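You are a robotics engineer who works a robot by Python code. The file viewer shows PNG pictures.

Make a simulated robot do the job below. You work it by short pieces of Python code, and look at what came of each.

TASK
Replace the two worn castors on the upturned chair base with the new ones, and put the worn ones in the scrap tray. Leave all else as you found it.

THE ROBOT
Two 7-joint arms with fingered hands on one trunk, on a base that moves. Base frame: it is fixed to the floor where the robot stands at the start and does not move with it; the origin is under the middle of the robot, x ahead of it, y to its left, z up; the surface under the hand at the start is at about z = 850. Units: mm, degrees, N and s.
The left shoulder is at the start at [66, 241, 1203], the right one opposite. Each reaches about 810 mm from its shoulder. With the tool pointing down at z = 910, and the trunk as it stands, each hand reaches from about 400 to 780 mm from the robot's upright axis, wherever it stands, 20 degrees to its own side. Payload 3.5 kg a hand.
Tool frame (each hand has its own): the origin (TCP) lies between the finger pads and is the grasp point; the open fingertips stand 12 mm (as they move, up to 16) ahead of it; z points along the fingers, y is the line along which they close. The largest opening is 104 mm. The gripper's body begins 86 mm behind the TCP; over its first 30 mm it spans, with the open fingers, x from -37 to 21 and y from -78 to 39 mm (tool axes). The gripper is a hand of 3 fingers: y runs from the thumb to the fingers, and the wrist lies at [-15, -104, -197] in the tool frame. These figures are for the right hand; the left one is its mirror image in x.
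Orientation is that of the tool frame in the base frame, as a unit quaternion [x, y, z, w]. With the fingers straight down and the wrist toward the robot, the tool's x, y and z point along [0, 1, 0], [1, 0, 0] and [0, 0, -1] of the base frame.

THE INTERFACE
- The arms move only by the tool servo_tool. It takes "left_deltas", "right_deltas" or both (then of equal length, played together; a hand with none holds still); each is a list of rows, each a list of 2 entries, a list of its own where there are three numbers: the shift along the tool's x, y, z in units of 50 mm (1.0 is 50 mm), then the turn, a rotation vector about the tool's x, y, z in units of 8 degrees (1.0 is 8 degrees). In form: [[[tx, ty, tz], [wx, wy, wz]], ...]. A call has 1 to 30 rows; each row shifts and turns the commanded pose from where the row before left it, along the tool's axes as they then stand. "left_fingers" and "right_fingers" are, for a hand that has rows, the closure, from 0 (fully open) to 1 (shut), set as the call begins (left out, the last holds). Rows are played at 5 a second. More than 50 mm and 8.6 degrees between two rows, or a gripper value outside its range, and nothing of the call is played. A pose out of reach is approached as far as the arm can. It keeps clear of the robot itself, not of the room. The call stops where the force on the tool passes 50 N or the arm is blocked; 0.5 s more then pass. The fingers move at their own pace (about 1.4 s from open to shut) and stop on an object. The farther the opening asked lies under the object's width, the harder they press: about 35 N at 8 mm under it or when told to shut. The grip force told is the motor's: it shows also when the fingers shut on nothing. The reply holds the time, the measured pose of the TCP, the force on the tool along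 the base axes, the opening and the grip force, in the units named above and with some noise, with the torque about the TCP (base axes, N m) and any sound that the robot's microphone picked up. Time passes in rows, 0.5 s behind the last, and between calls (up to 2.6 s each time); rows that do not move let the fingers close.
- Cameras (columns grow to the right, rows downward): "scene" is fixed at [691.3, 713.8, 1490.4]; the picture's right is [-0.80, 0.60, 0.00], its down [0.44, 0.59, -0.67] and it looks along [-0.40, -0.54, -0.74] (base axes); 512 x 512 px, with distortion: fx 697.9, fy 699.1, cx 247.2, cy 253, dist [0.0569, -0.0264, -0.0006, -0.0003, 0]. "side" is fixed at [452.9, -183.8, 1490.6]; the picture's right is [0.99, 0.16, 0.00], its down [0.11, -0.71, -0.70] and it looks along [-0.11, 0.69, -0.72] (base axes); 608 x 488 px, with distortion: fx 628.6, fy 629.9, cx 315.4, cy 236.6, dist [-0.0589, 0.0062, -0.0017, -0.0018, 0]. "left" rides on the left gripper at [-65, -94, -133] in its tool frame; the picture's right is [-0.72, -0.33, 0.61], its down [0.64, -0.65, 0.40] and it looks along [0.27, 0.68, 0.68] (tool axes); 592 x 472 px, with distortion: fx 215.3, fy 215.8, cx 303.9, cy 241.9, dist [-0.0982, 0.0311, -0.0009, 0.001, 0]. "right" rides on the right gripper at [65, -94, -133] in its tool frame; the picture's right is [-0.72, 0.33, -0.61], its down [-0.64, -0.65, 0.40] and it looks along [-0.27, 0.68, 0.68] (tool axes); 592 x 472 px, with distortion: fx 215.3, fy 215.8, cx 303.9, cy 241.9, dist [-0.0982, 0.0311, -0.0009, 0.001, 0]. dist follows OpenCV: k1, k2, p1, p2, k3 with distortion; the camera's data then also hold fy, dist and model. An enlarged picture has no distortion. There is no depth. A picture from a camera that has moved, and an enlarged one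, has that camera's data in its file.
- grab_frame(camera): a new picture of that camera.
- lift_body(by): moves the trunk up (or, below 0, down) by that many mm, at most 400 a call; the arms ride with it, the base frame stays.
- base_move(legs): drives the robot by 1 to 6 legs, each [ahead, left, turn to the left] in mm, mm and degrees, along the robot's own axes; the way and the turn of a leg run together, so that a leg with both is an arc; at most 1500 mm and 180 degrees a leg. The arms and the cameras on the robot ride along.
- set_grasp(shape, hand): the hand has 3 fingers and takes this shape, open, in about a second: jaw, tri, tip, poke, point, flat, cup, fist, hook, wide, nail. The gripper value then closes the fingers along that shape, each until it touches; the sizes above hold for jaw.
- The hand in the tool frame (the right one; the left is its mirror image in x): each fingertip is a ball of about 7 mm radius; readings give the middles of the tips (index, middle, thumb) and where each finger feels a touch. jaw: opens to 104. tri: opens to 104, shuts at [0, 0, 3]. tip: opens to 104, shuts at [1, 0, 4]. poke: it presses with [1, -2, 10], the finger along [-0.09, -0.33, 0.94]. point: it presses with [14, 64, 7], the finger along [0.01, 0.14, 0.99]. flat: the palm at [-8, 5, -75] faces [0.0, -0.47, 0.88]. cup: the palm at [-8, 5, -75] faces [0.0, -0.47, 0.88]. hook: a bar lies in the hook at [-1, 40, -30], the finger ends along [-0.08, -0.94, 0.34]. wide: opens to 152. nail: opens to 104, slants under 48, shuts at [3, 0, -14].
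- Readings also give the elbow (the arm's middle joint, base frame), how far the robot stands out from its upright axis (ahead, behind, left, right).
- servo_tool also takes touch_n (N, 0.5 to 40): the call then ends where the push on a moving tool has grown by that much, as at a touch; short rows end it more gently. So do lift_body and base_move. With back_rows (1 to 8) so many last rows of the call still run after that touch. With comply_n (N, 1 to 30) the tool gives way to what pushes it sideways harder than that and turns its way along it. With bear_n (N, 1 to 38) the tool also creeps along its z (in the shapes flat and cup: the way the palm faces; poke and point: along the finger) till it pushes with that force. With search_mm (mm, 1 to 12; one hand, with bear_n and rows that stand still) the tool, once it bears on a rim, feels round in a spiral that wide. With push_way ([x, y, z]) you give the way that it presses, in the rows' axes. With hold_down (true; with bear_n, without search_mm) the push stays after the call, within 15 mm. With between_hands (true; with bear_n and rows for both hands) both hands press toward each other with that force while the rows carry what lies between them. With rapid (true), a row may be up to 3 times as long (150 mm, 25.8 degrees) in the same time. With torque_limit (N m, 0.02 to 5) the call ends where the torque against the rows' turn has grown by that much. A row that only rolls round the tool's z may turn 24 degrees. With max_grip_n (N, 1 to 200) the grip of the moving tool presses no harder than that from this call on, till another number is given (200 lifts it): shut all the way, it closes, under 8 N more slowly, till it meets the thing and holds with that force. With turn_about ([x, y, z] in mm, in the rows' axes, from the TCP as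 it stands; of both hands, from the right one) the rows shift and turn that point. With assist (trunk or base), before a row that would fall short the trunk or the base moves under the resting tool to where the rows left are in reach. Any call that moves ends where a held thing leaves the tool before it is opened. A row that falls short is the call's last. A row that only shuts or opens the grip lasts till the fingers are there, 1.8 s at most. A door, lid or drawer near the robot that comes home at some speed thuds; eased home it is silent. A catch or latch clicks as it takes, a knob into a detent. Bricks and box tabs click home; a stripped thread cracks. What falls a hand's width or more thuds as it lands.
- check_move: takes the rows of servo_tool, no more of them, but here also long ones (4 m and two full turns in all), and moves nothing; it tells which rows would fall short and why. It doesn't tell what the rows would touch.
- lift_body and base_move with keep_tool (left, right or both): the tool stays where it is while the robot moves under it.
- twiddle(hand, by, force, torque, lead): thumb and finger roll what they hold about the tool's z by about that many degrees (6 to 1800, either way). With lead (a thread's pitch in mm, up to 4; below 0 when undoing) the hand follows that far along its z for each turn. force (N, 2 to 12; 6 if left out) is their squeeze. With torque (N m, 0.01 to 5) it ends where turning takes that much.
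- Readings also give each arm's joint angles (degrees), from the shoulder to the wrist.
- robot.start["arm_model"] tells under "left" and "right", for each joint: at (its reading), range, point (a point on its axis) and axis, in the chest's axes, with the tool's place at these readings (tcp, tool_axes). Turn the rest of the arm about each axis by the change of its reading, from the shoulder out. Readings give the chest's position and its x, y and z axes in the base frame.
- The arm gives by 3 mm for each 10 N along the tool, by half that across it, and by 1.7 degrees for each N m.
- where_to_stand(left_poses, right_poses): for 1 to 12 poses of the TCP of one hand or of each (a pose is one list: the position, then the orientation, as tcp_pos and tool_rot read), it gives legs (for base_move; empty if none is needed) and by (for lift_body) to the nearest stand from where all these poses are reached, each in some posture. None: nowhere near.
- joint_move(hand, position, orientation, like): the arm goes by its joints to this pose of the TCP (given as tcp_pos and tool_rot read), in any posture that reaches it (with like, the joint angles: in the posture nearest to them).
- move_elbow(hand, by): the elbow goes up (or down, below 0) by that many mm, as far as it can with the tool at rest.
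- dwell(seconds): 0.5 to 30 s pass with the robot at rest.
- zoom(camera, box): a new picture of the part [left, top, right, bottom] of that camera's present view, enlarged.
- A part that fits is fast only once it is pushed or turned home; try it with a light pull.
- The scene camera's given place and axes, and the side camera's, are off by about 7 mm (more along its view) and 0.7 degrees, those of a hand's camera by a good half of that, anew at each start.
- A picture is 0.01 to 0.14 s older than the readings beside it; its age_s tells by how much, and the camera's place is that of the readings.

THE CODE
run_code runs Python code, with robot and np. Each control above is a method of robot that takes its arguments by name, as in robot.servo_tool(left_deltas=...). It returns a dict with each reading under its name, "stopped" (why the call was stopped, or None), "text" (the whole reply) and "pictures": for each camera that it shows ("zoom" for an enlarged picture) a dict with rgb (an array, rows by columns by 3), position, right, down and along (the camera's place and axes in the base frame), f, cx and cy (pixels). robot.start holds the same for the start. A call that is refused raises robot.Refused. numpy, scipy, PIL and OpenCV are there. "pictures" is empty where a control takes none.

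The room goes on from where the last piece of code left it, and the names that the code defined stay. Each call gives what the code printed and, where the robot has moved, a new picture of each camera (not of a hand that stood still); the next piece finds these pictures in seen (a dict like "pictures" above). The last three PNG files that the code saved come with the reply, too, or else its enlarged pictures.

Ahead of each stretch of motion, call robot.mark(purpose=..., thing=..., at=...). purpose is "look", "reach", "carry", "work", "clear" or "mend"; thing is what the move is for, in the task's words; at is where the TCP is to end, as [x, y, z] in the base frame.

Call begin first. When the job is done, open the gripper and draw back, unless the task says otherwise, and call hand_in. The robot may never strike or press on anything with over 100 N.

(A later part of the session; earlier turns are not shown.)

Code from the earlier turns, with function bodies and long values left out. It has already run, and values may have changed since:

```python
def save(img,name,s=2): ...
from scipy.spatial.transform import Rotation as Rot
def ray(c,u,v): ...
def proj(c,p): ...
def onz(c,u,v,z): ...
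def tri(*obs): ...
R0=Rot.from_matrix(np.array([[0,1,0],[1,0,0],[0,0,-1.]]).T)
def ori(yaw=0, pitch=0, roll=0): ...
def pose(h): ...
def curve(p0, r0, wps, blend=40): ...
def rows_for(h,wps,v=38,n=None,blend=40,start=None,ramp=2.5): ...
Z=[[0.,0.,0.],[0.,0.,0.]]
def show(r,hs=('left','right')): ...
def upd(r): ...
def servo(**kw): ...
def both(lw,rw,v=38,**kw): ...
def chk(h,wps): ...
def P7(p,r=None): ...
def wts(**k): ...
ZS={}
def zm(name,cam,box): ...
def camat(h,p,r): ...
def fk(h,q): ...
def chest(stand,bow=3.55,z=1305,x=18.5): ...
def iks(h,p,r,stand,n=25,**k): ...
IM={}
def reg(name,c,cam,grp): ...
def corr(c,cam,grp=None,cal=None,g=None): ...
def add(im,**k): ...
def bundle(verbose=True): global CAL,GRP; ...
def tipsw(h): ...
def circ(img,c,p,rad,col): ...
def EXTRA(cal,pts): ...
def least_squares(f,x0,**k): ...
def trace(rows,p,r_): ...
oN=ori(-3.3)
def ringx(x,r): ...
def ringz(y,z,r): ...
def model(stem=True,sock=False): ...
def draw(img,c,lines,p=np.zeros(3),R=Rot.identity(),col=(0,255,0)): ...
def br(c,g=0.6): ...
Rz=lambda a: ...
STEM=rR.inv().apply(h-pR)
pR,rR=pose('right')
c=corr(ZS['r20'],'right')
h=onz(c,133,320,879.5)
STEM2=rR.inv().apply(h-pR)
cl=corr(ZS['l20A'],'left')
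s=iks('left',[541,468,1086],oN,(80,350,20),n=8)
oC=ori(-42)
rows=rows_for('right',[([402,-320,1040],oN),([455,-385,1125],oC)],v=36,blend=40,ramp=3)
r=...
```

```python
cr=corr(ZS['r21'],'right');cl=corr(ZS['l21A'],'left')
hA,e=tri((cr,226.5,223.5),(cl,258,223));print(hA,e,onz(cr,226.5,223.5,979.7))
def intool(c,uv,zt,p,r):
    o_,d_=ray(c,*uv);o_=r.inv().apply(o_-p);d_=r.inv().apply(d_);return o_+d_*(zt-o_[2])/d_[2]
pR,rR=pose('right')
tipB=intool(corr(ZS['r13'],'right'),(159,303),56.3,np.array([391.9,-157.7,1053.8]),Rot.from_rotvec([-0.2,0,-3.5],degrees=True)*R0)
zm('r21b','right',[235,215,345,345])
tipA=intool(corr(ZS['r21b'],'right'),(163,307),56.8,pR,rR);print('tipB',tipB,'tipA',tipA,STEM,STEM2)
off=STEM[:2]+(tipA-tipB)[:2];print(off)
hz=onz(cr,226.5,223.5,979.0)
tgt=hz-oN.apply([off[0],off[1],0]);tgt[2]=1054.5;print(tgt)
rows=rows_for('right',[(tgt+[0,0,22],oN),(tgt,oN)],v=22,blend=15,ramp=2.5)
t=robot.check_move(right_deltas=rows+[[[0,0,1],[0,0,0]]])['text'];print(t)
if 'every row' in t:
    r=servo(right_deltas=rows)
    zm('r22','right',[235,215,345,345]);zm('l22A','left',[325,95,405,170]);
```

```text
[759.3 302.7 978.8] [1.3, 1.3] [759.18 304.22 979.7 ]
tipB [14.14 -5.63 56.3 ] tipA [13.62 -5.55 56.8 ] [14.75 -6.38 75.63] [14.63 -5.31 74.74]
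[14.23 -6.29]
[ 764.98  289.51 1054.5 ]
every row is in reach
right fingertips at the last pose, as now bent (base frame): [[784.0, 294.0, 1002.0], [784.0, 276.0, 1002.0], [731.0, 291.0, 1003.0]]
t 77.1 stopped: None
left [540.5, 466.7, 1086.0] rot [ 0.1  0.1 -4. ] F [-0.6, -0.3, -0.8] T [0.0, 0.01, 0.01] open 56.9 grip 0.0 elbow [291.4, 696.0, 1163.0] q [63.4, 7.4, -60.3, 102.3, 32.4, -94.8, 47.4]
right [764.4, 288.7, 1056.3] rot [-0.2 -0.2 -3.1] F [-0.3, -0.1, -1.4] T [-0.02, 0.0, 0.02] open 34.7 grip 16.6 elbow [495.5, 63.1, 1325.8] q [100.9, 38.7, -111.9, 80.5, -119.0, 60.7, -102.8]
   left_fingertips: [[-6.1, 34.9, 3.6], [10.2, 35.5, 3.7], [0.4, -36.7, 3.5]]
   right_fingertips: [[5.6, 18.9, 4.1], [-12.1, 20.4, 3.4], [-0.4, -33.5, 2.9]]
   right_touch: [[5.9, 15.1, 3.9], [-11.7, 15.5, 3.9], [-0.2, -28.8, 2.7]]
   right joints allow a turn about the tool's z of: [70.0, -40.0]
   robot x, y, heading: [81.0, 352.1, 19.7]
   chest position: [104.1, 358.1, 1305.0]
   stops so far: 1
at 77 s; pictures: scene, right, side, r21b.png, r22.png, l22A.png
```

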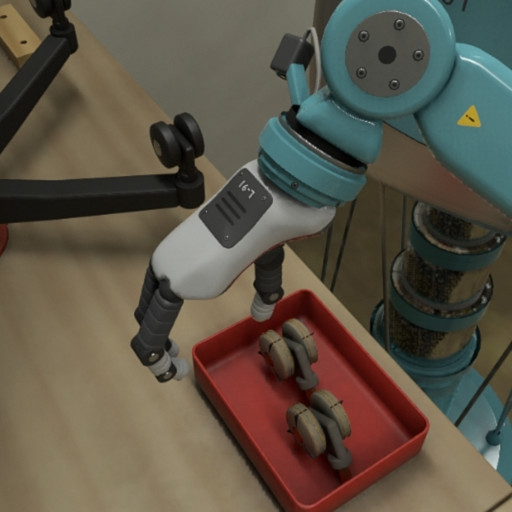

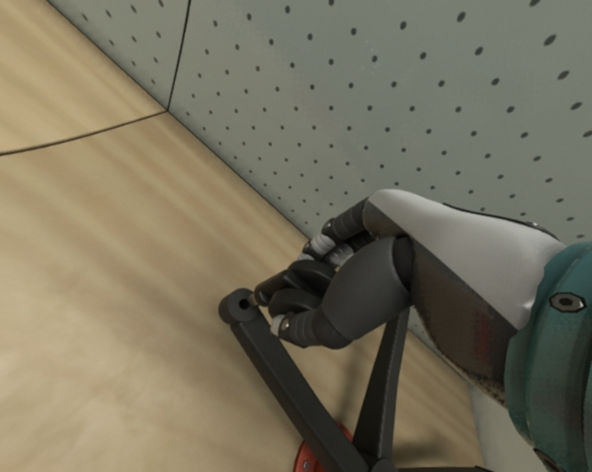

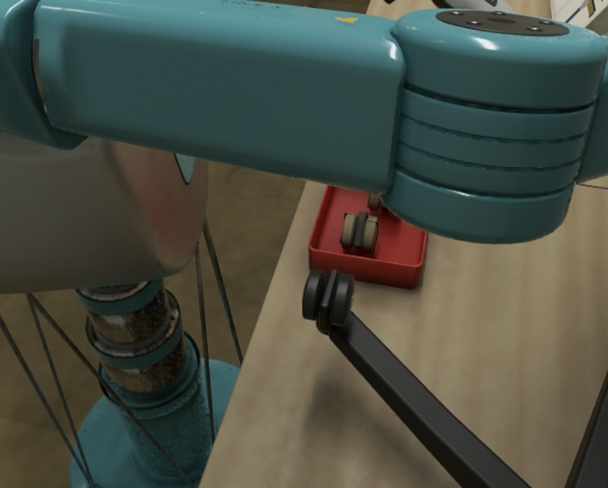

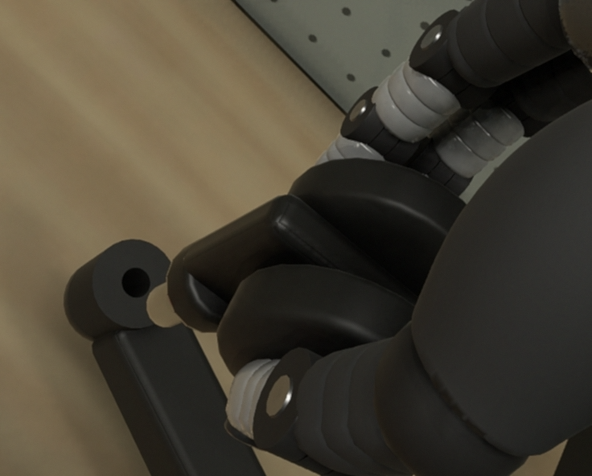

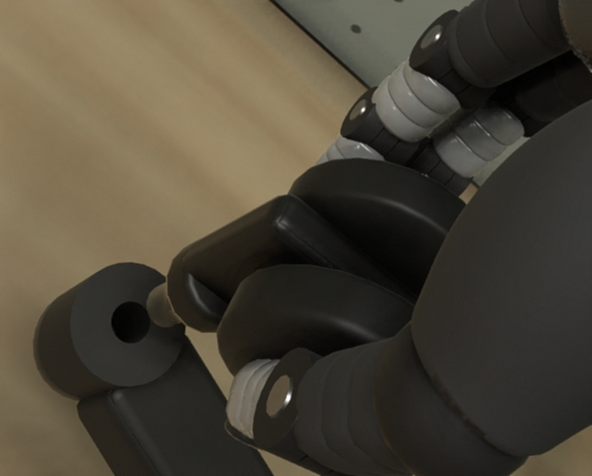

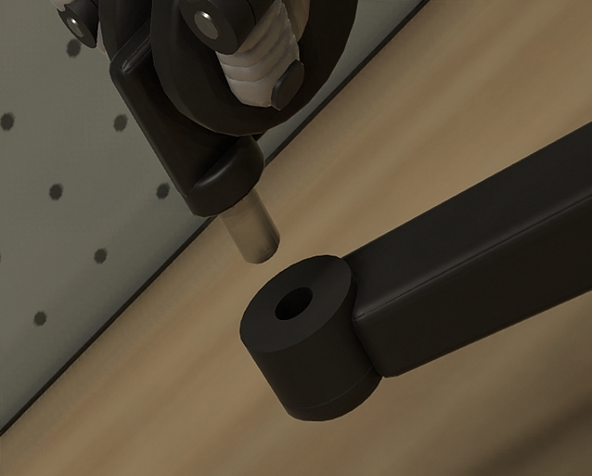

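```python
cr=corr(ZS['r22'],'right');cl=corr(ZS['l22A'],'left')
print(tri((cr,131,322.5),(cl,294.5,303)),tri((cr,163,307),(cl,263.5,250)))
robot.mark(purpose='work',thing='second new castor into the far socket',at=[764.5,288.8,1012])
pR,rR=pose('right')
r=servo(right_deltas=rows_for('right',[(pR+[0,0,-10],rR),(pR+[0,0,-41],rR)],v=3.5,ramp=1,blend=1),touch_n=6)
zm('r23','right',[235,215,345,345]);zm('l23A','left',[325,95,405,170]);
```

```text
(array([760.5, 301.4, 977.6]), [0.8, 0.8]) (array([760.1, 301.6, 998.4]), [0.8, 0.8])
t 80.0 stopped: None
left [540.4, 466.7, 1086.0] rot [ 0.1  0.1 -4. ] F [0.0, -1.1, 0.9] T [0.0, -0.01, 0.0] open 56.9 grip 0.0 elbow [291.4, 696.0, 1163.0] q [63.4, 7.4, -60.3, 102.3, 32.4, -94.8, 47.4]
right [764.9, 289.8, 1016.0] rot [-0.2 -0.2 -3.1] F [0.0, 0.0, -1.2] T [-0.03, -0.01, 0.0] open 34.7 grip 15.7 elbow [501.5, 70.8, 1303.6] q [96.3, 37.4, -112.9, 78.2, -122.5, 57.2, -100.0]
   left_fingertips: [[-6.1, 34.9, 3.6], [10.2, 35.5, 3.7], [0.4, -36.7, 3.5]]
   right_fingertips: [[5.1, 18.5, 4.1], [-10.6, 19.9, 4.1], [-0.4, -33.5, 2.9]]
   right_touch: [[5.2, 14.7, 3.7], [-11.3, 14.3, 4.0], [-0.7, -29.2, 2.8]]
   right joints allow a turn about the tool's z of: [70.0, -40.0]
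   robot x, y, heading: [81.0, 352.1, 19.7]
   chest position: [104.0, 358.0, 1305.0]
   stops so far: 1
at 80 s; pictures: scene, right, side, r23.png, l23A.png
```

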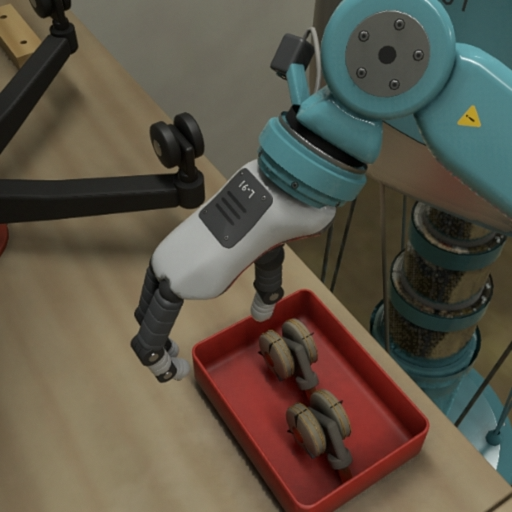

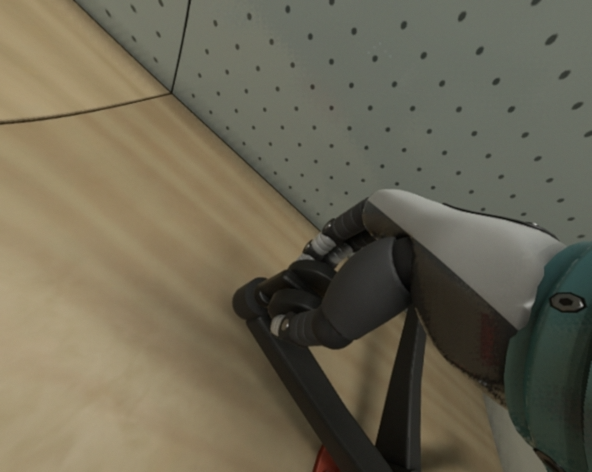

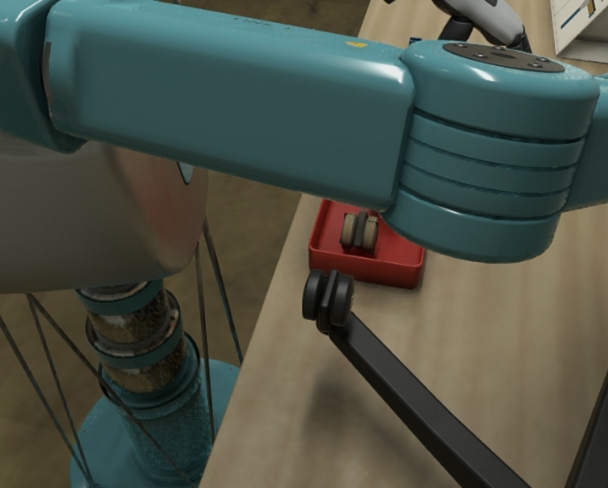

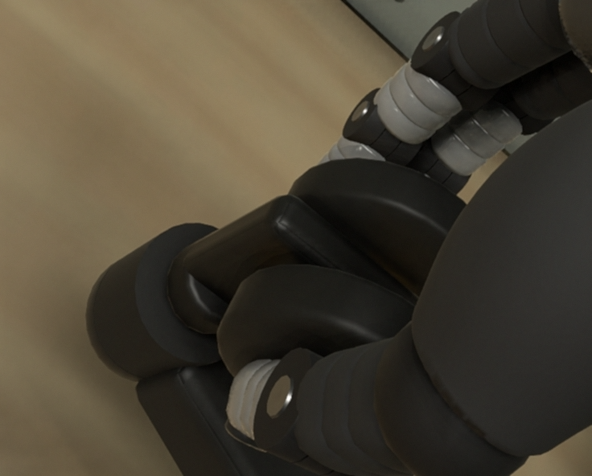

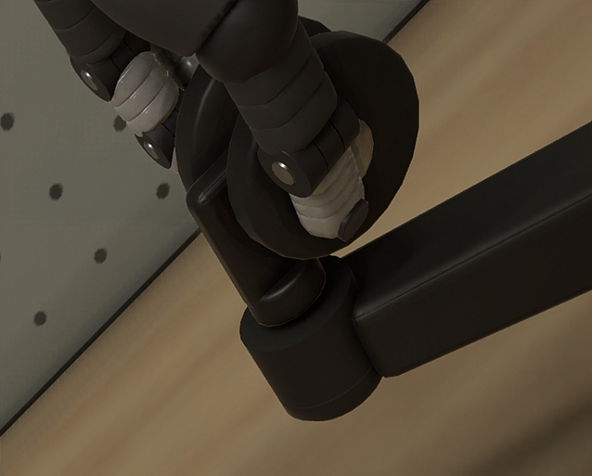

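```python
r=servo(right_deltas=[[[0,0,1.6/50],[0,0,0]]]*9,right_fingers=1.0,max_grip_n=30,touch_n=30)
zm('l24A','left',[325,95,405,170]);
```

```text
t 82.1 stopped: None
left [539.9, 468.2, 1086.6] rot [ 0.1 -0.1 -4. ] F [0.7, 0.5, -0.7] T [0.03, 0.0, 0.01] open 56.9 grip 0.0 elbow [291.4, 696.0, 1163.0] q [63.3, 7.4, -60.3, 102.2, 32.4, -94.8, 47.4]
right [766.1, 292.0, 1009.6] rot [ 0.1 -0.4 -3.1] F [1.5, 0.2, 13.8] T [-0.07, 0.17, -0.01] open 29.2 grip 29.8 elbow [502.2, 73.6, 1300.7] q [95.4, 36.8, -112.8, 77.3, -123.2, 56.5, -99.6]
   left_fingertips: [[-6.1, 34.9, 3.6], [10.2, 35.5, 3.7], [0.4, -36.7, 3.5]]
   right_fingertips: [[5.1, 18.5, 4.1], [-10.6, 19.9, 4.1], [-1.1, -33.3, 3.7]]
   right_touch: [[4.7, 15.1, 4.6], [-10.7, 15.9, 4.2], [-0.8, -29.7, 2.3]]
   right joints allow a turn about the tool's z of: [60.0, -40.0]
   robot x, y, heading: [81.0, 352.1, 19.7]
   chest position: [101.7, 360.2, 1305.4]
   heard: snap
   stops so far: 1
at 82 s; pictures: scene, right, side, l24A.png
```

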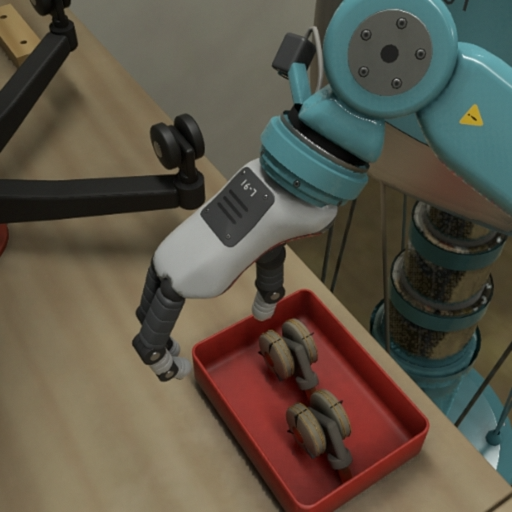

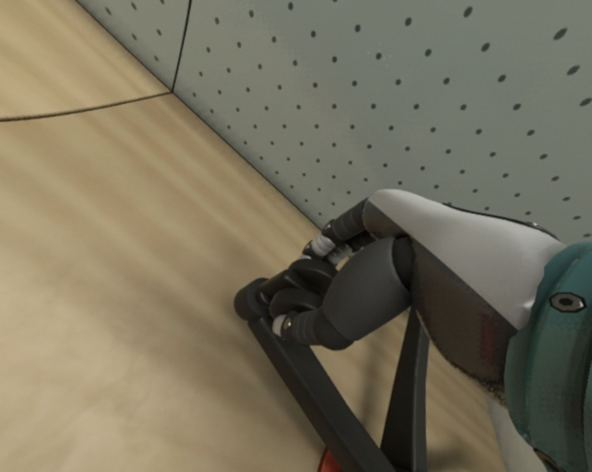

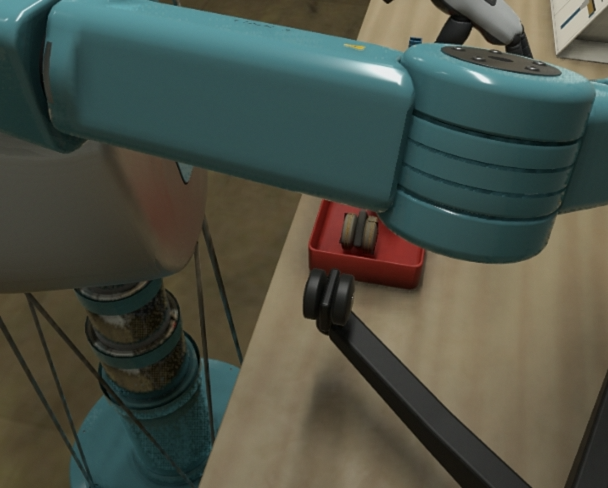

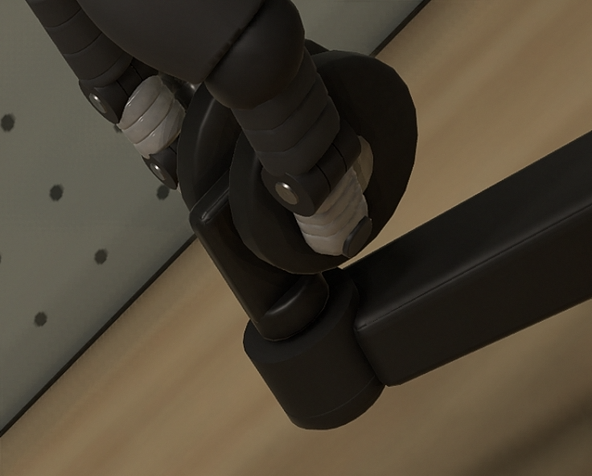

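```python
robot.mark(purpose='work',thing='second new castor, light pull to check',at=[765,290,1014])
r=servo(right_deltas=[[[0,0,-3.1/50],[0,0,0]]]*5+[Z,Z])
zm('l25A','left',[325,95,405,170]);
```

```text
t 83.6 stopped: None
left [540.4, 466.3, 1085.4] rot [ 0.1  0.1 -4. ] F [0.8, -0.1, 0.3] T [-0.02, -0.03, 0.0] open 56.9 grip 0.0 elbow [291.4, 696.0, 1163.0] q [63.4, 7.4, -60.3, 102.3, 32.4, -94.8, 47.4]
right [763.8, 289.0, 1015.6] rot [-0.2  0.  -2.9] F [0.7, 1.2, -3.4] T [0.03, -0.1, 0.09] open 28.7 grip 30.0 elbow [496.8, 70.4, 1304.7] q [96.2, 37.5, -112.7, 78.4, -122.7, 57.2, -100.1]
   left_mean force: [-0.17, 0.0, 0.01]
   left_fingertips: [[-6.1, 34.9, 3.6], [10.2, 35.5, 3.7], [0.4, -36.7, 3.5]]
   right_mean force: [1.43, 1.51, -3.07]
   right_fingertips: [[5.1, 18.5, 4.1], [-10.6, 19.9, 4.1], [-1.1, -33.3, 3.7]]
   right_touch: [[4.9, 15.3, 3.3], [-11.4, 16.5, 4.6], [-1.4, -28.6, 2.4]]
   right joints allow a turn about the tool's z of: [70.0, -40.0]
   robot x, y, heading: [80.9, 352.1, 19.7]
   chest position: [104.5, 358.1, 1305.7]
   stops so far: 1
at 84 s; pictures: scene, right, side, l25A.png
```

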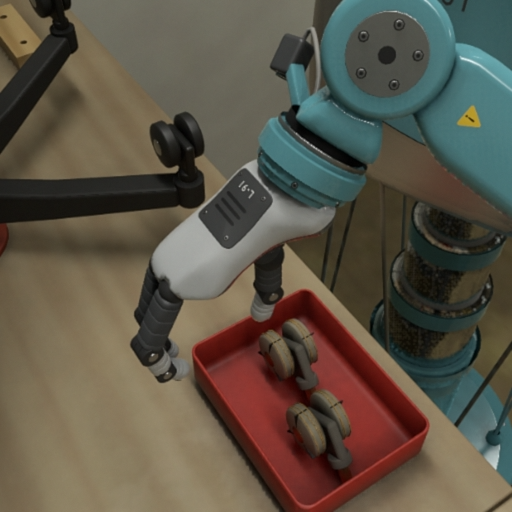

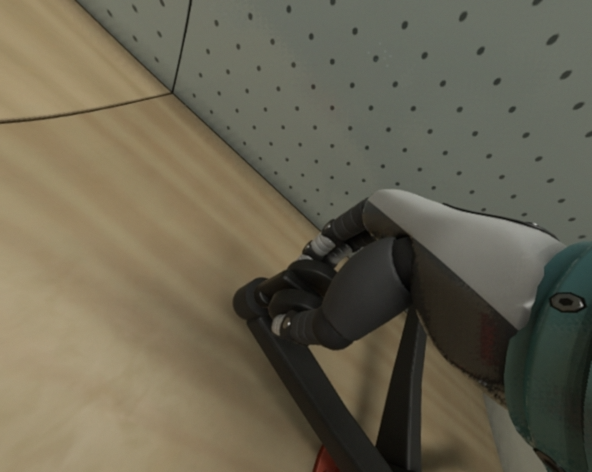

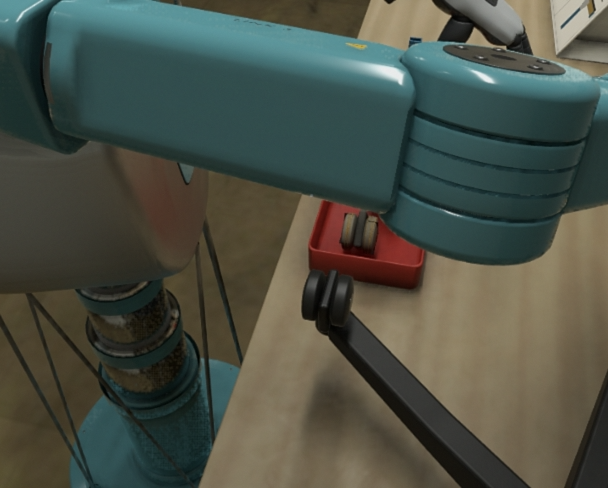

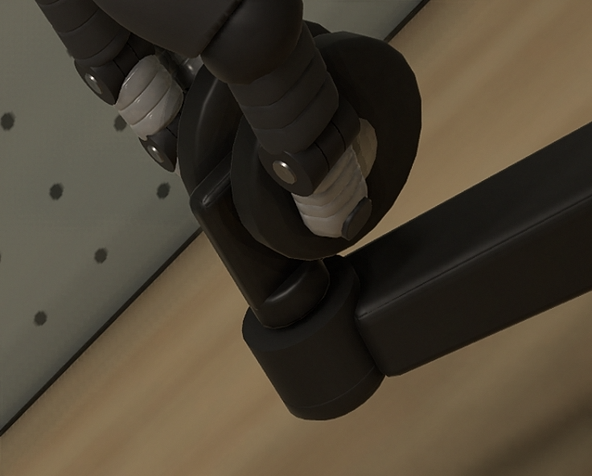

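```python
robot.mark(purpose='clear',thing='second new castor in its socket',at=[650,220,1150])
r=servo(right_deltas=[[[0,-1/50,1.5/50],[0,0,0]],[[0,-1.5/50,0],[0,0,0]],Z],right_fingers=0.0)
pR,rR=pose('right')
rows=rows_for('right',[(pR+[0,0,85],oN),([650,220,1150],oN)],v=34,blend=35,ramp=3)
t=robot.check_move(right_deltas=rows)['text'];print(t)
if 'every row' in t and r['right_opening']>55:
    r=servo(right_deltas=rows)
    zm('l26A','left',[325,95,405,170]);zm('s26','scene',[10,0,110,80]);zm('s26T','scene',[185,285,435,512])
```

```text
t 84.7 stopped: None
left [540.0, 466.1, 1085.4] rot [ 0.1  0.1 -4. ] F [0.5, -0.5, -0.7] T [-0.04, -0.02, -0.02] open 56.9 grip 0.0 elbow [291.4, 696.0, 1163.0] q [63.4, 7.4, -60.3, 102.3, 32.4, -94.8, 47.4]
right [762.0, 289.1, 1015.1] rot [-0.1 -0.1 -3.1] F [-0.3, -0.8, -0.3] T [0.06, 0.0, 0.01] open 58.7 grip 0.0 elbow [498.1, 68.7, 1303.5] q [96.3, 37.8, -112.7, 79.2, -123.0, 57.6, -99.5]
   left_fingertips: [[-6.1, 34.9, 3.6], [10.2, 35.5, 3.7], [0.4, -36.7, 3.5]]
   right_fingertips: [[4.9, 34.2, 4.5], [-11.1, 34.4, 3.3], [0.3, -41.2, 2.0]]
   right joints allow a turn about the tool's z of: [70.0, -40.0]
   robot x, y, heading: [80.9, 352.1, 19.7]
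   chest position: [104.0, 357.9, 1305.8]
   stops so far: 1
every row is in reach
right fingertips at the last pose, as now bent (base frame): [[689.0, 223.0, 1146.0], [687.0, 207.0, 1146.0], [607.0, 223.0, 1147.0]]
t 87.0 stopped: None
left [540.0, 466.1, 1085.4] rot [ 0.1  0.1 -4. ] F [0.3, -0.5, 0.3] T [-0.02, 0.05, 0.03] open 56.9 grip 0.0 elbow [288.6, 694.2, 1165.3] q [63.1, 7.5, -60.5, 102.1, 32.2, -94.4, 47.4]
right [648.7, 220.6, 1150.2] rot [ 0.  -0.3 -3.1] F [-0.6, 0.2, -0.1] T [0.0, 0.01, -0.02] open 102.0 grip 0.0 elbow [437.3, -48.2, 1362.8] q [116.2, 61.4, -109.5, 117.2, -117.1, 78.3, -98.4]
   left_fingertips: [[-6.1, 34.9, 3.6], [10.2, 35.5, 3.7], [0.4, -36.7, 3.5]]
   right_fingertips: [[6.2, 58.3, 2.9], [-9.9, 59.1, 4.6], [-0.2, -58.5, 1.7]]
   right joints allow a turn about the tool's z of: [300.0, -50.0]
   robot x, y, heading: [81.0, 352.1, 19.7]
   chest position: [103.8, 358.0, 1307.8]
   stops so far: 1
at 87 s; pictures: scene, right, side, l26A.png, s26.png, s26T.png
```

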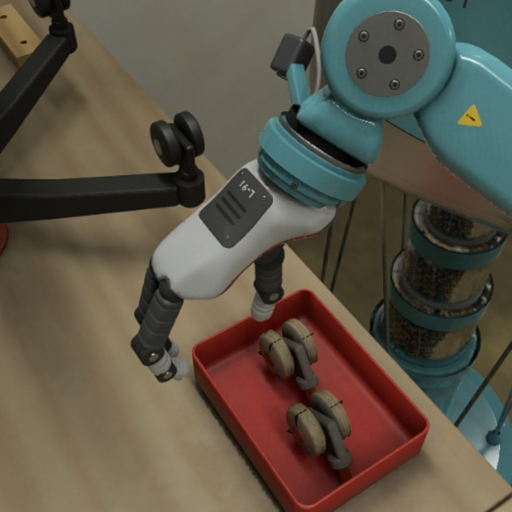

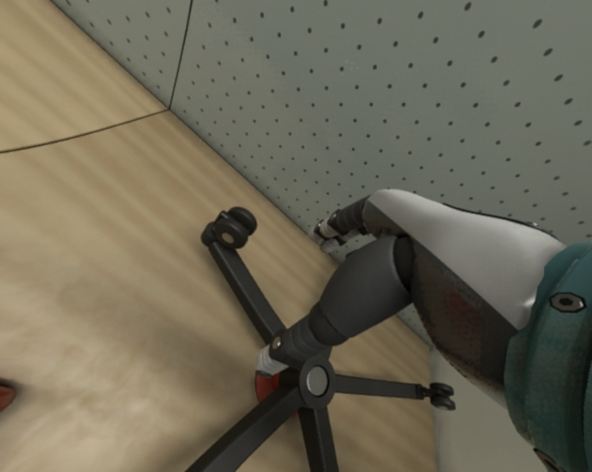

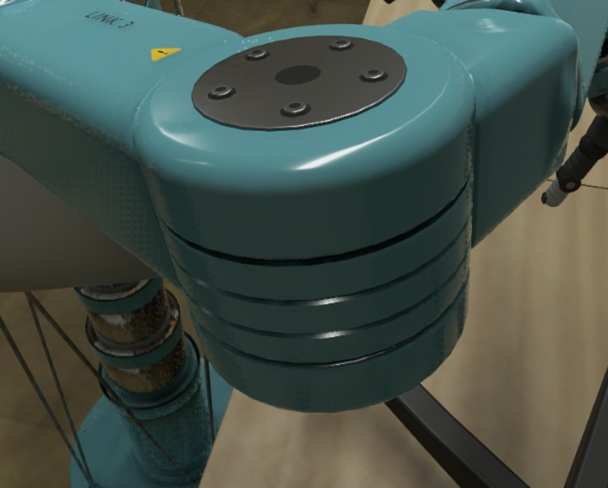

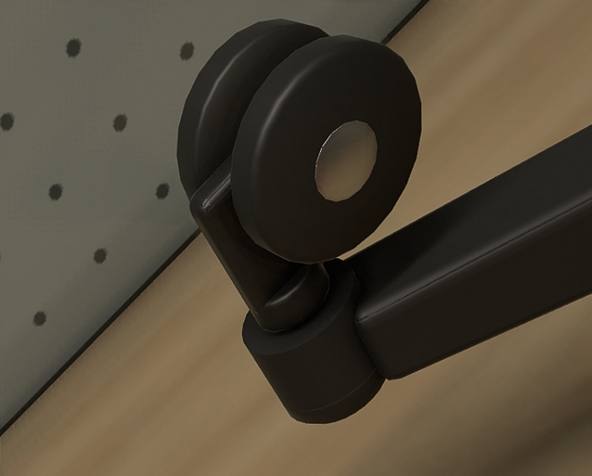

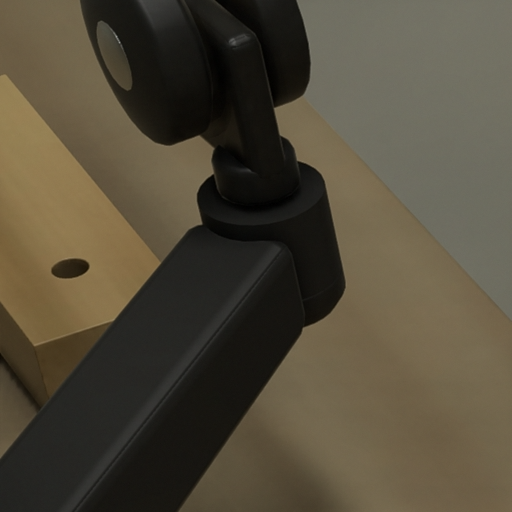

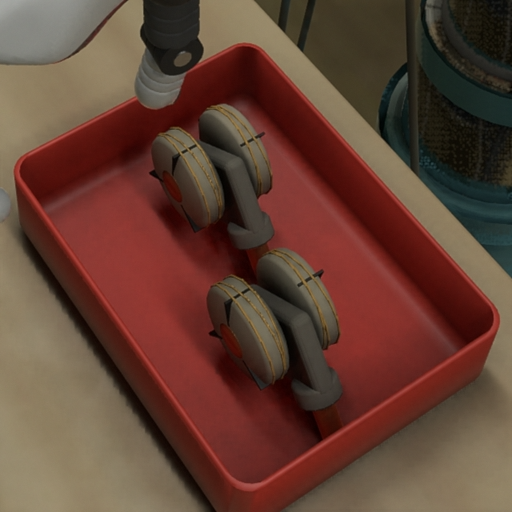

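Request:
hand_in()

```text
Handed in.
```

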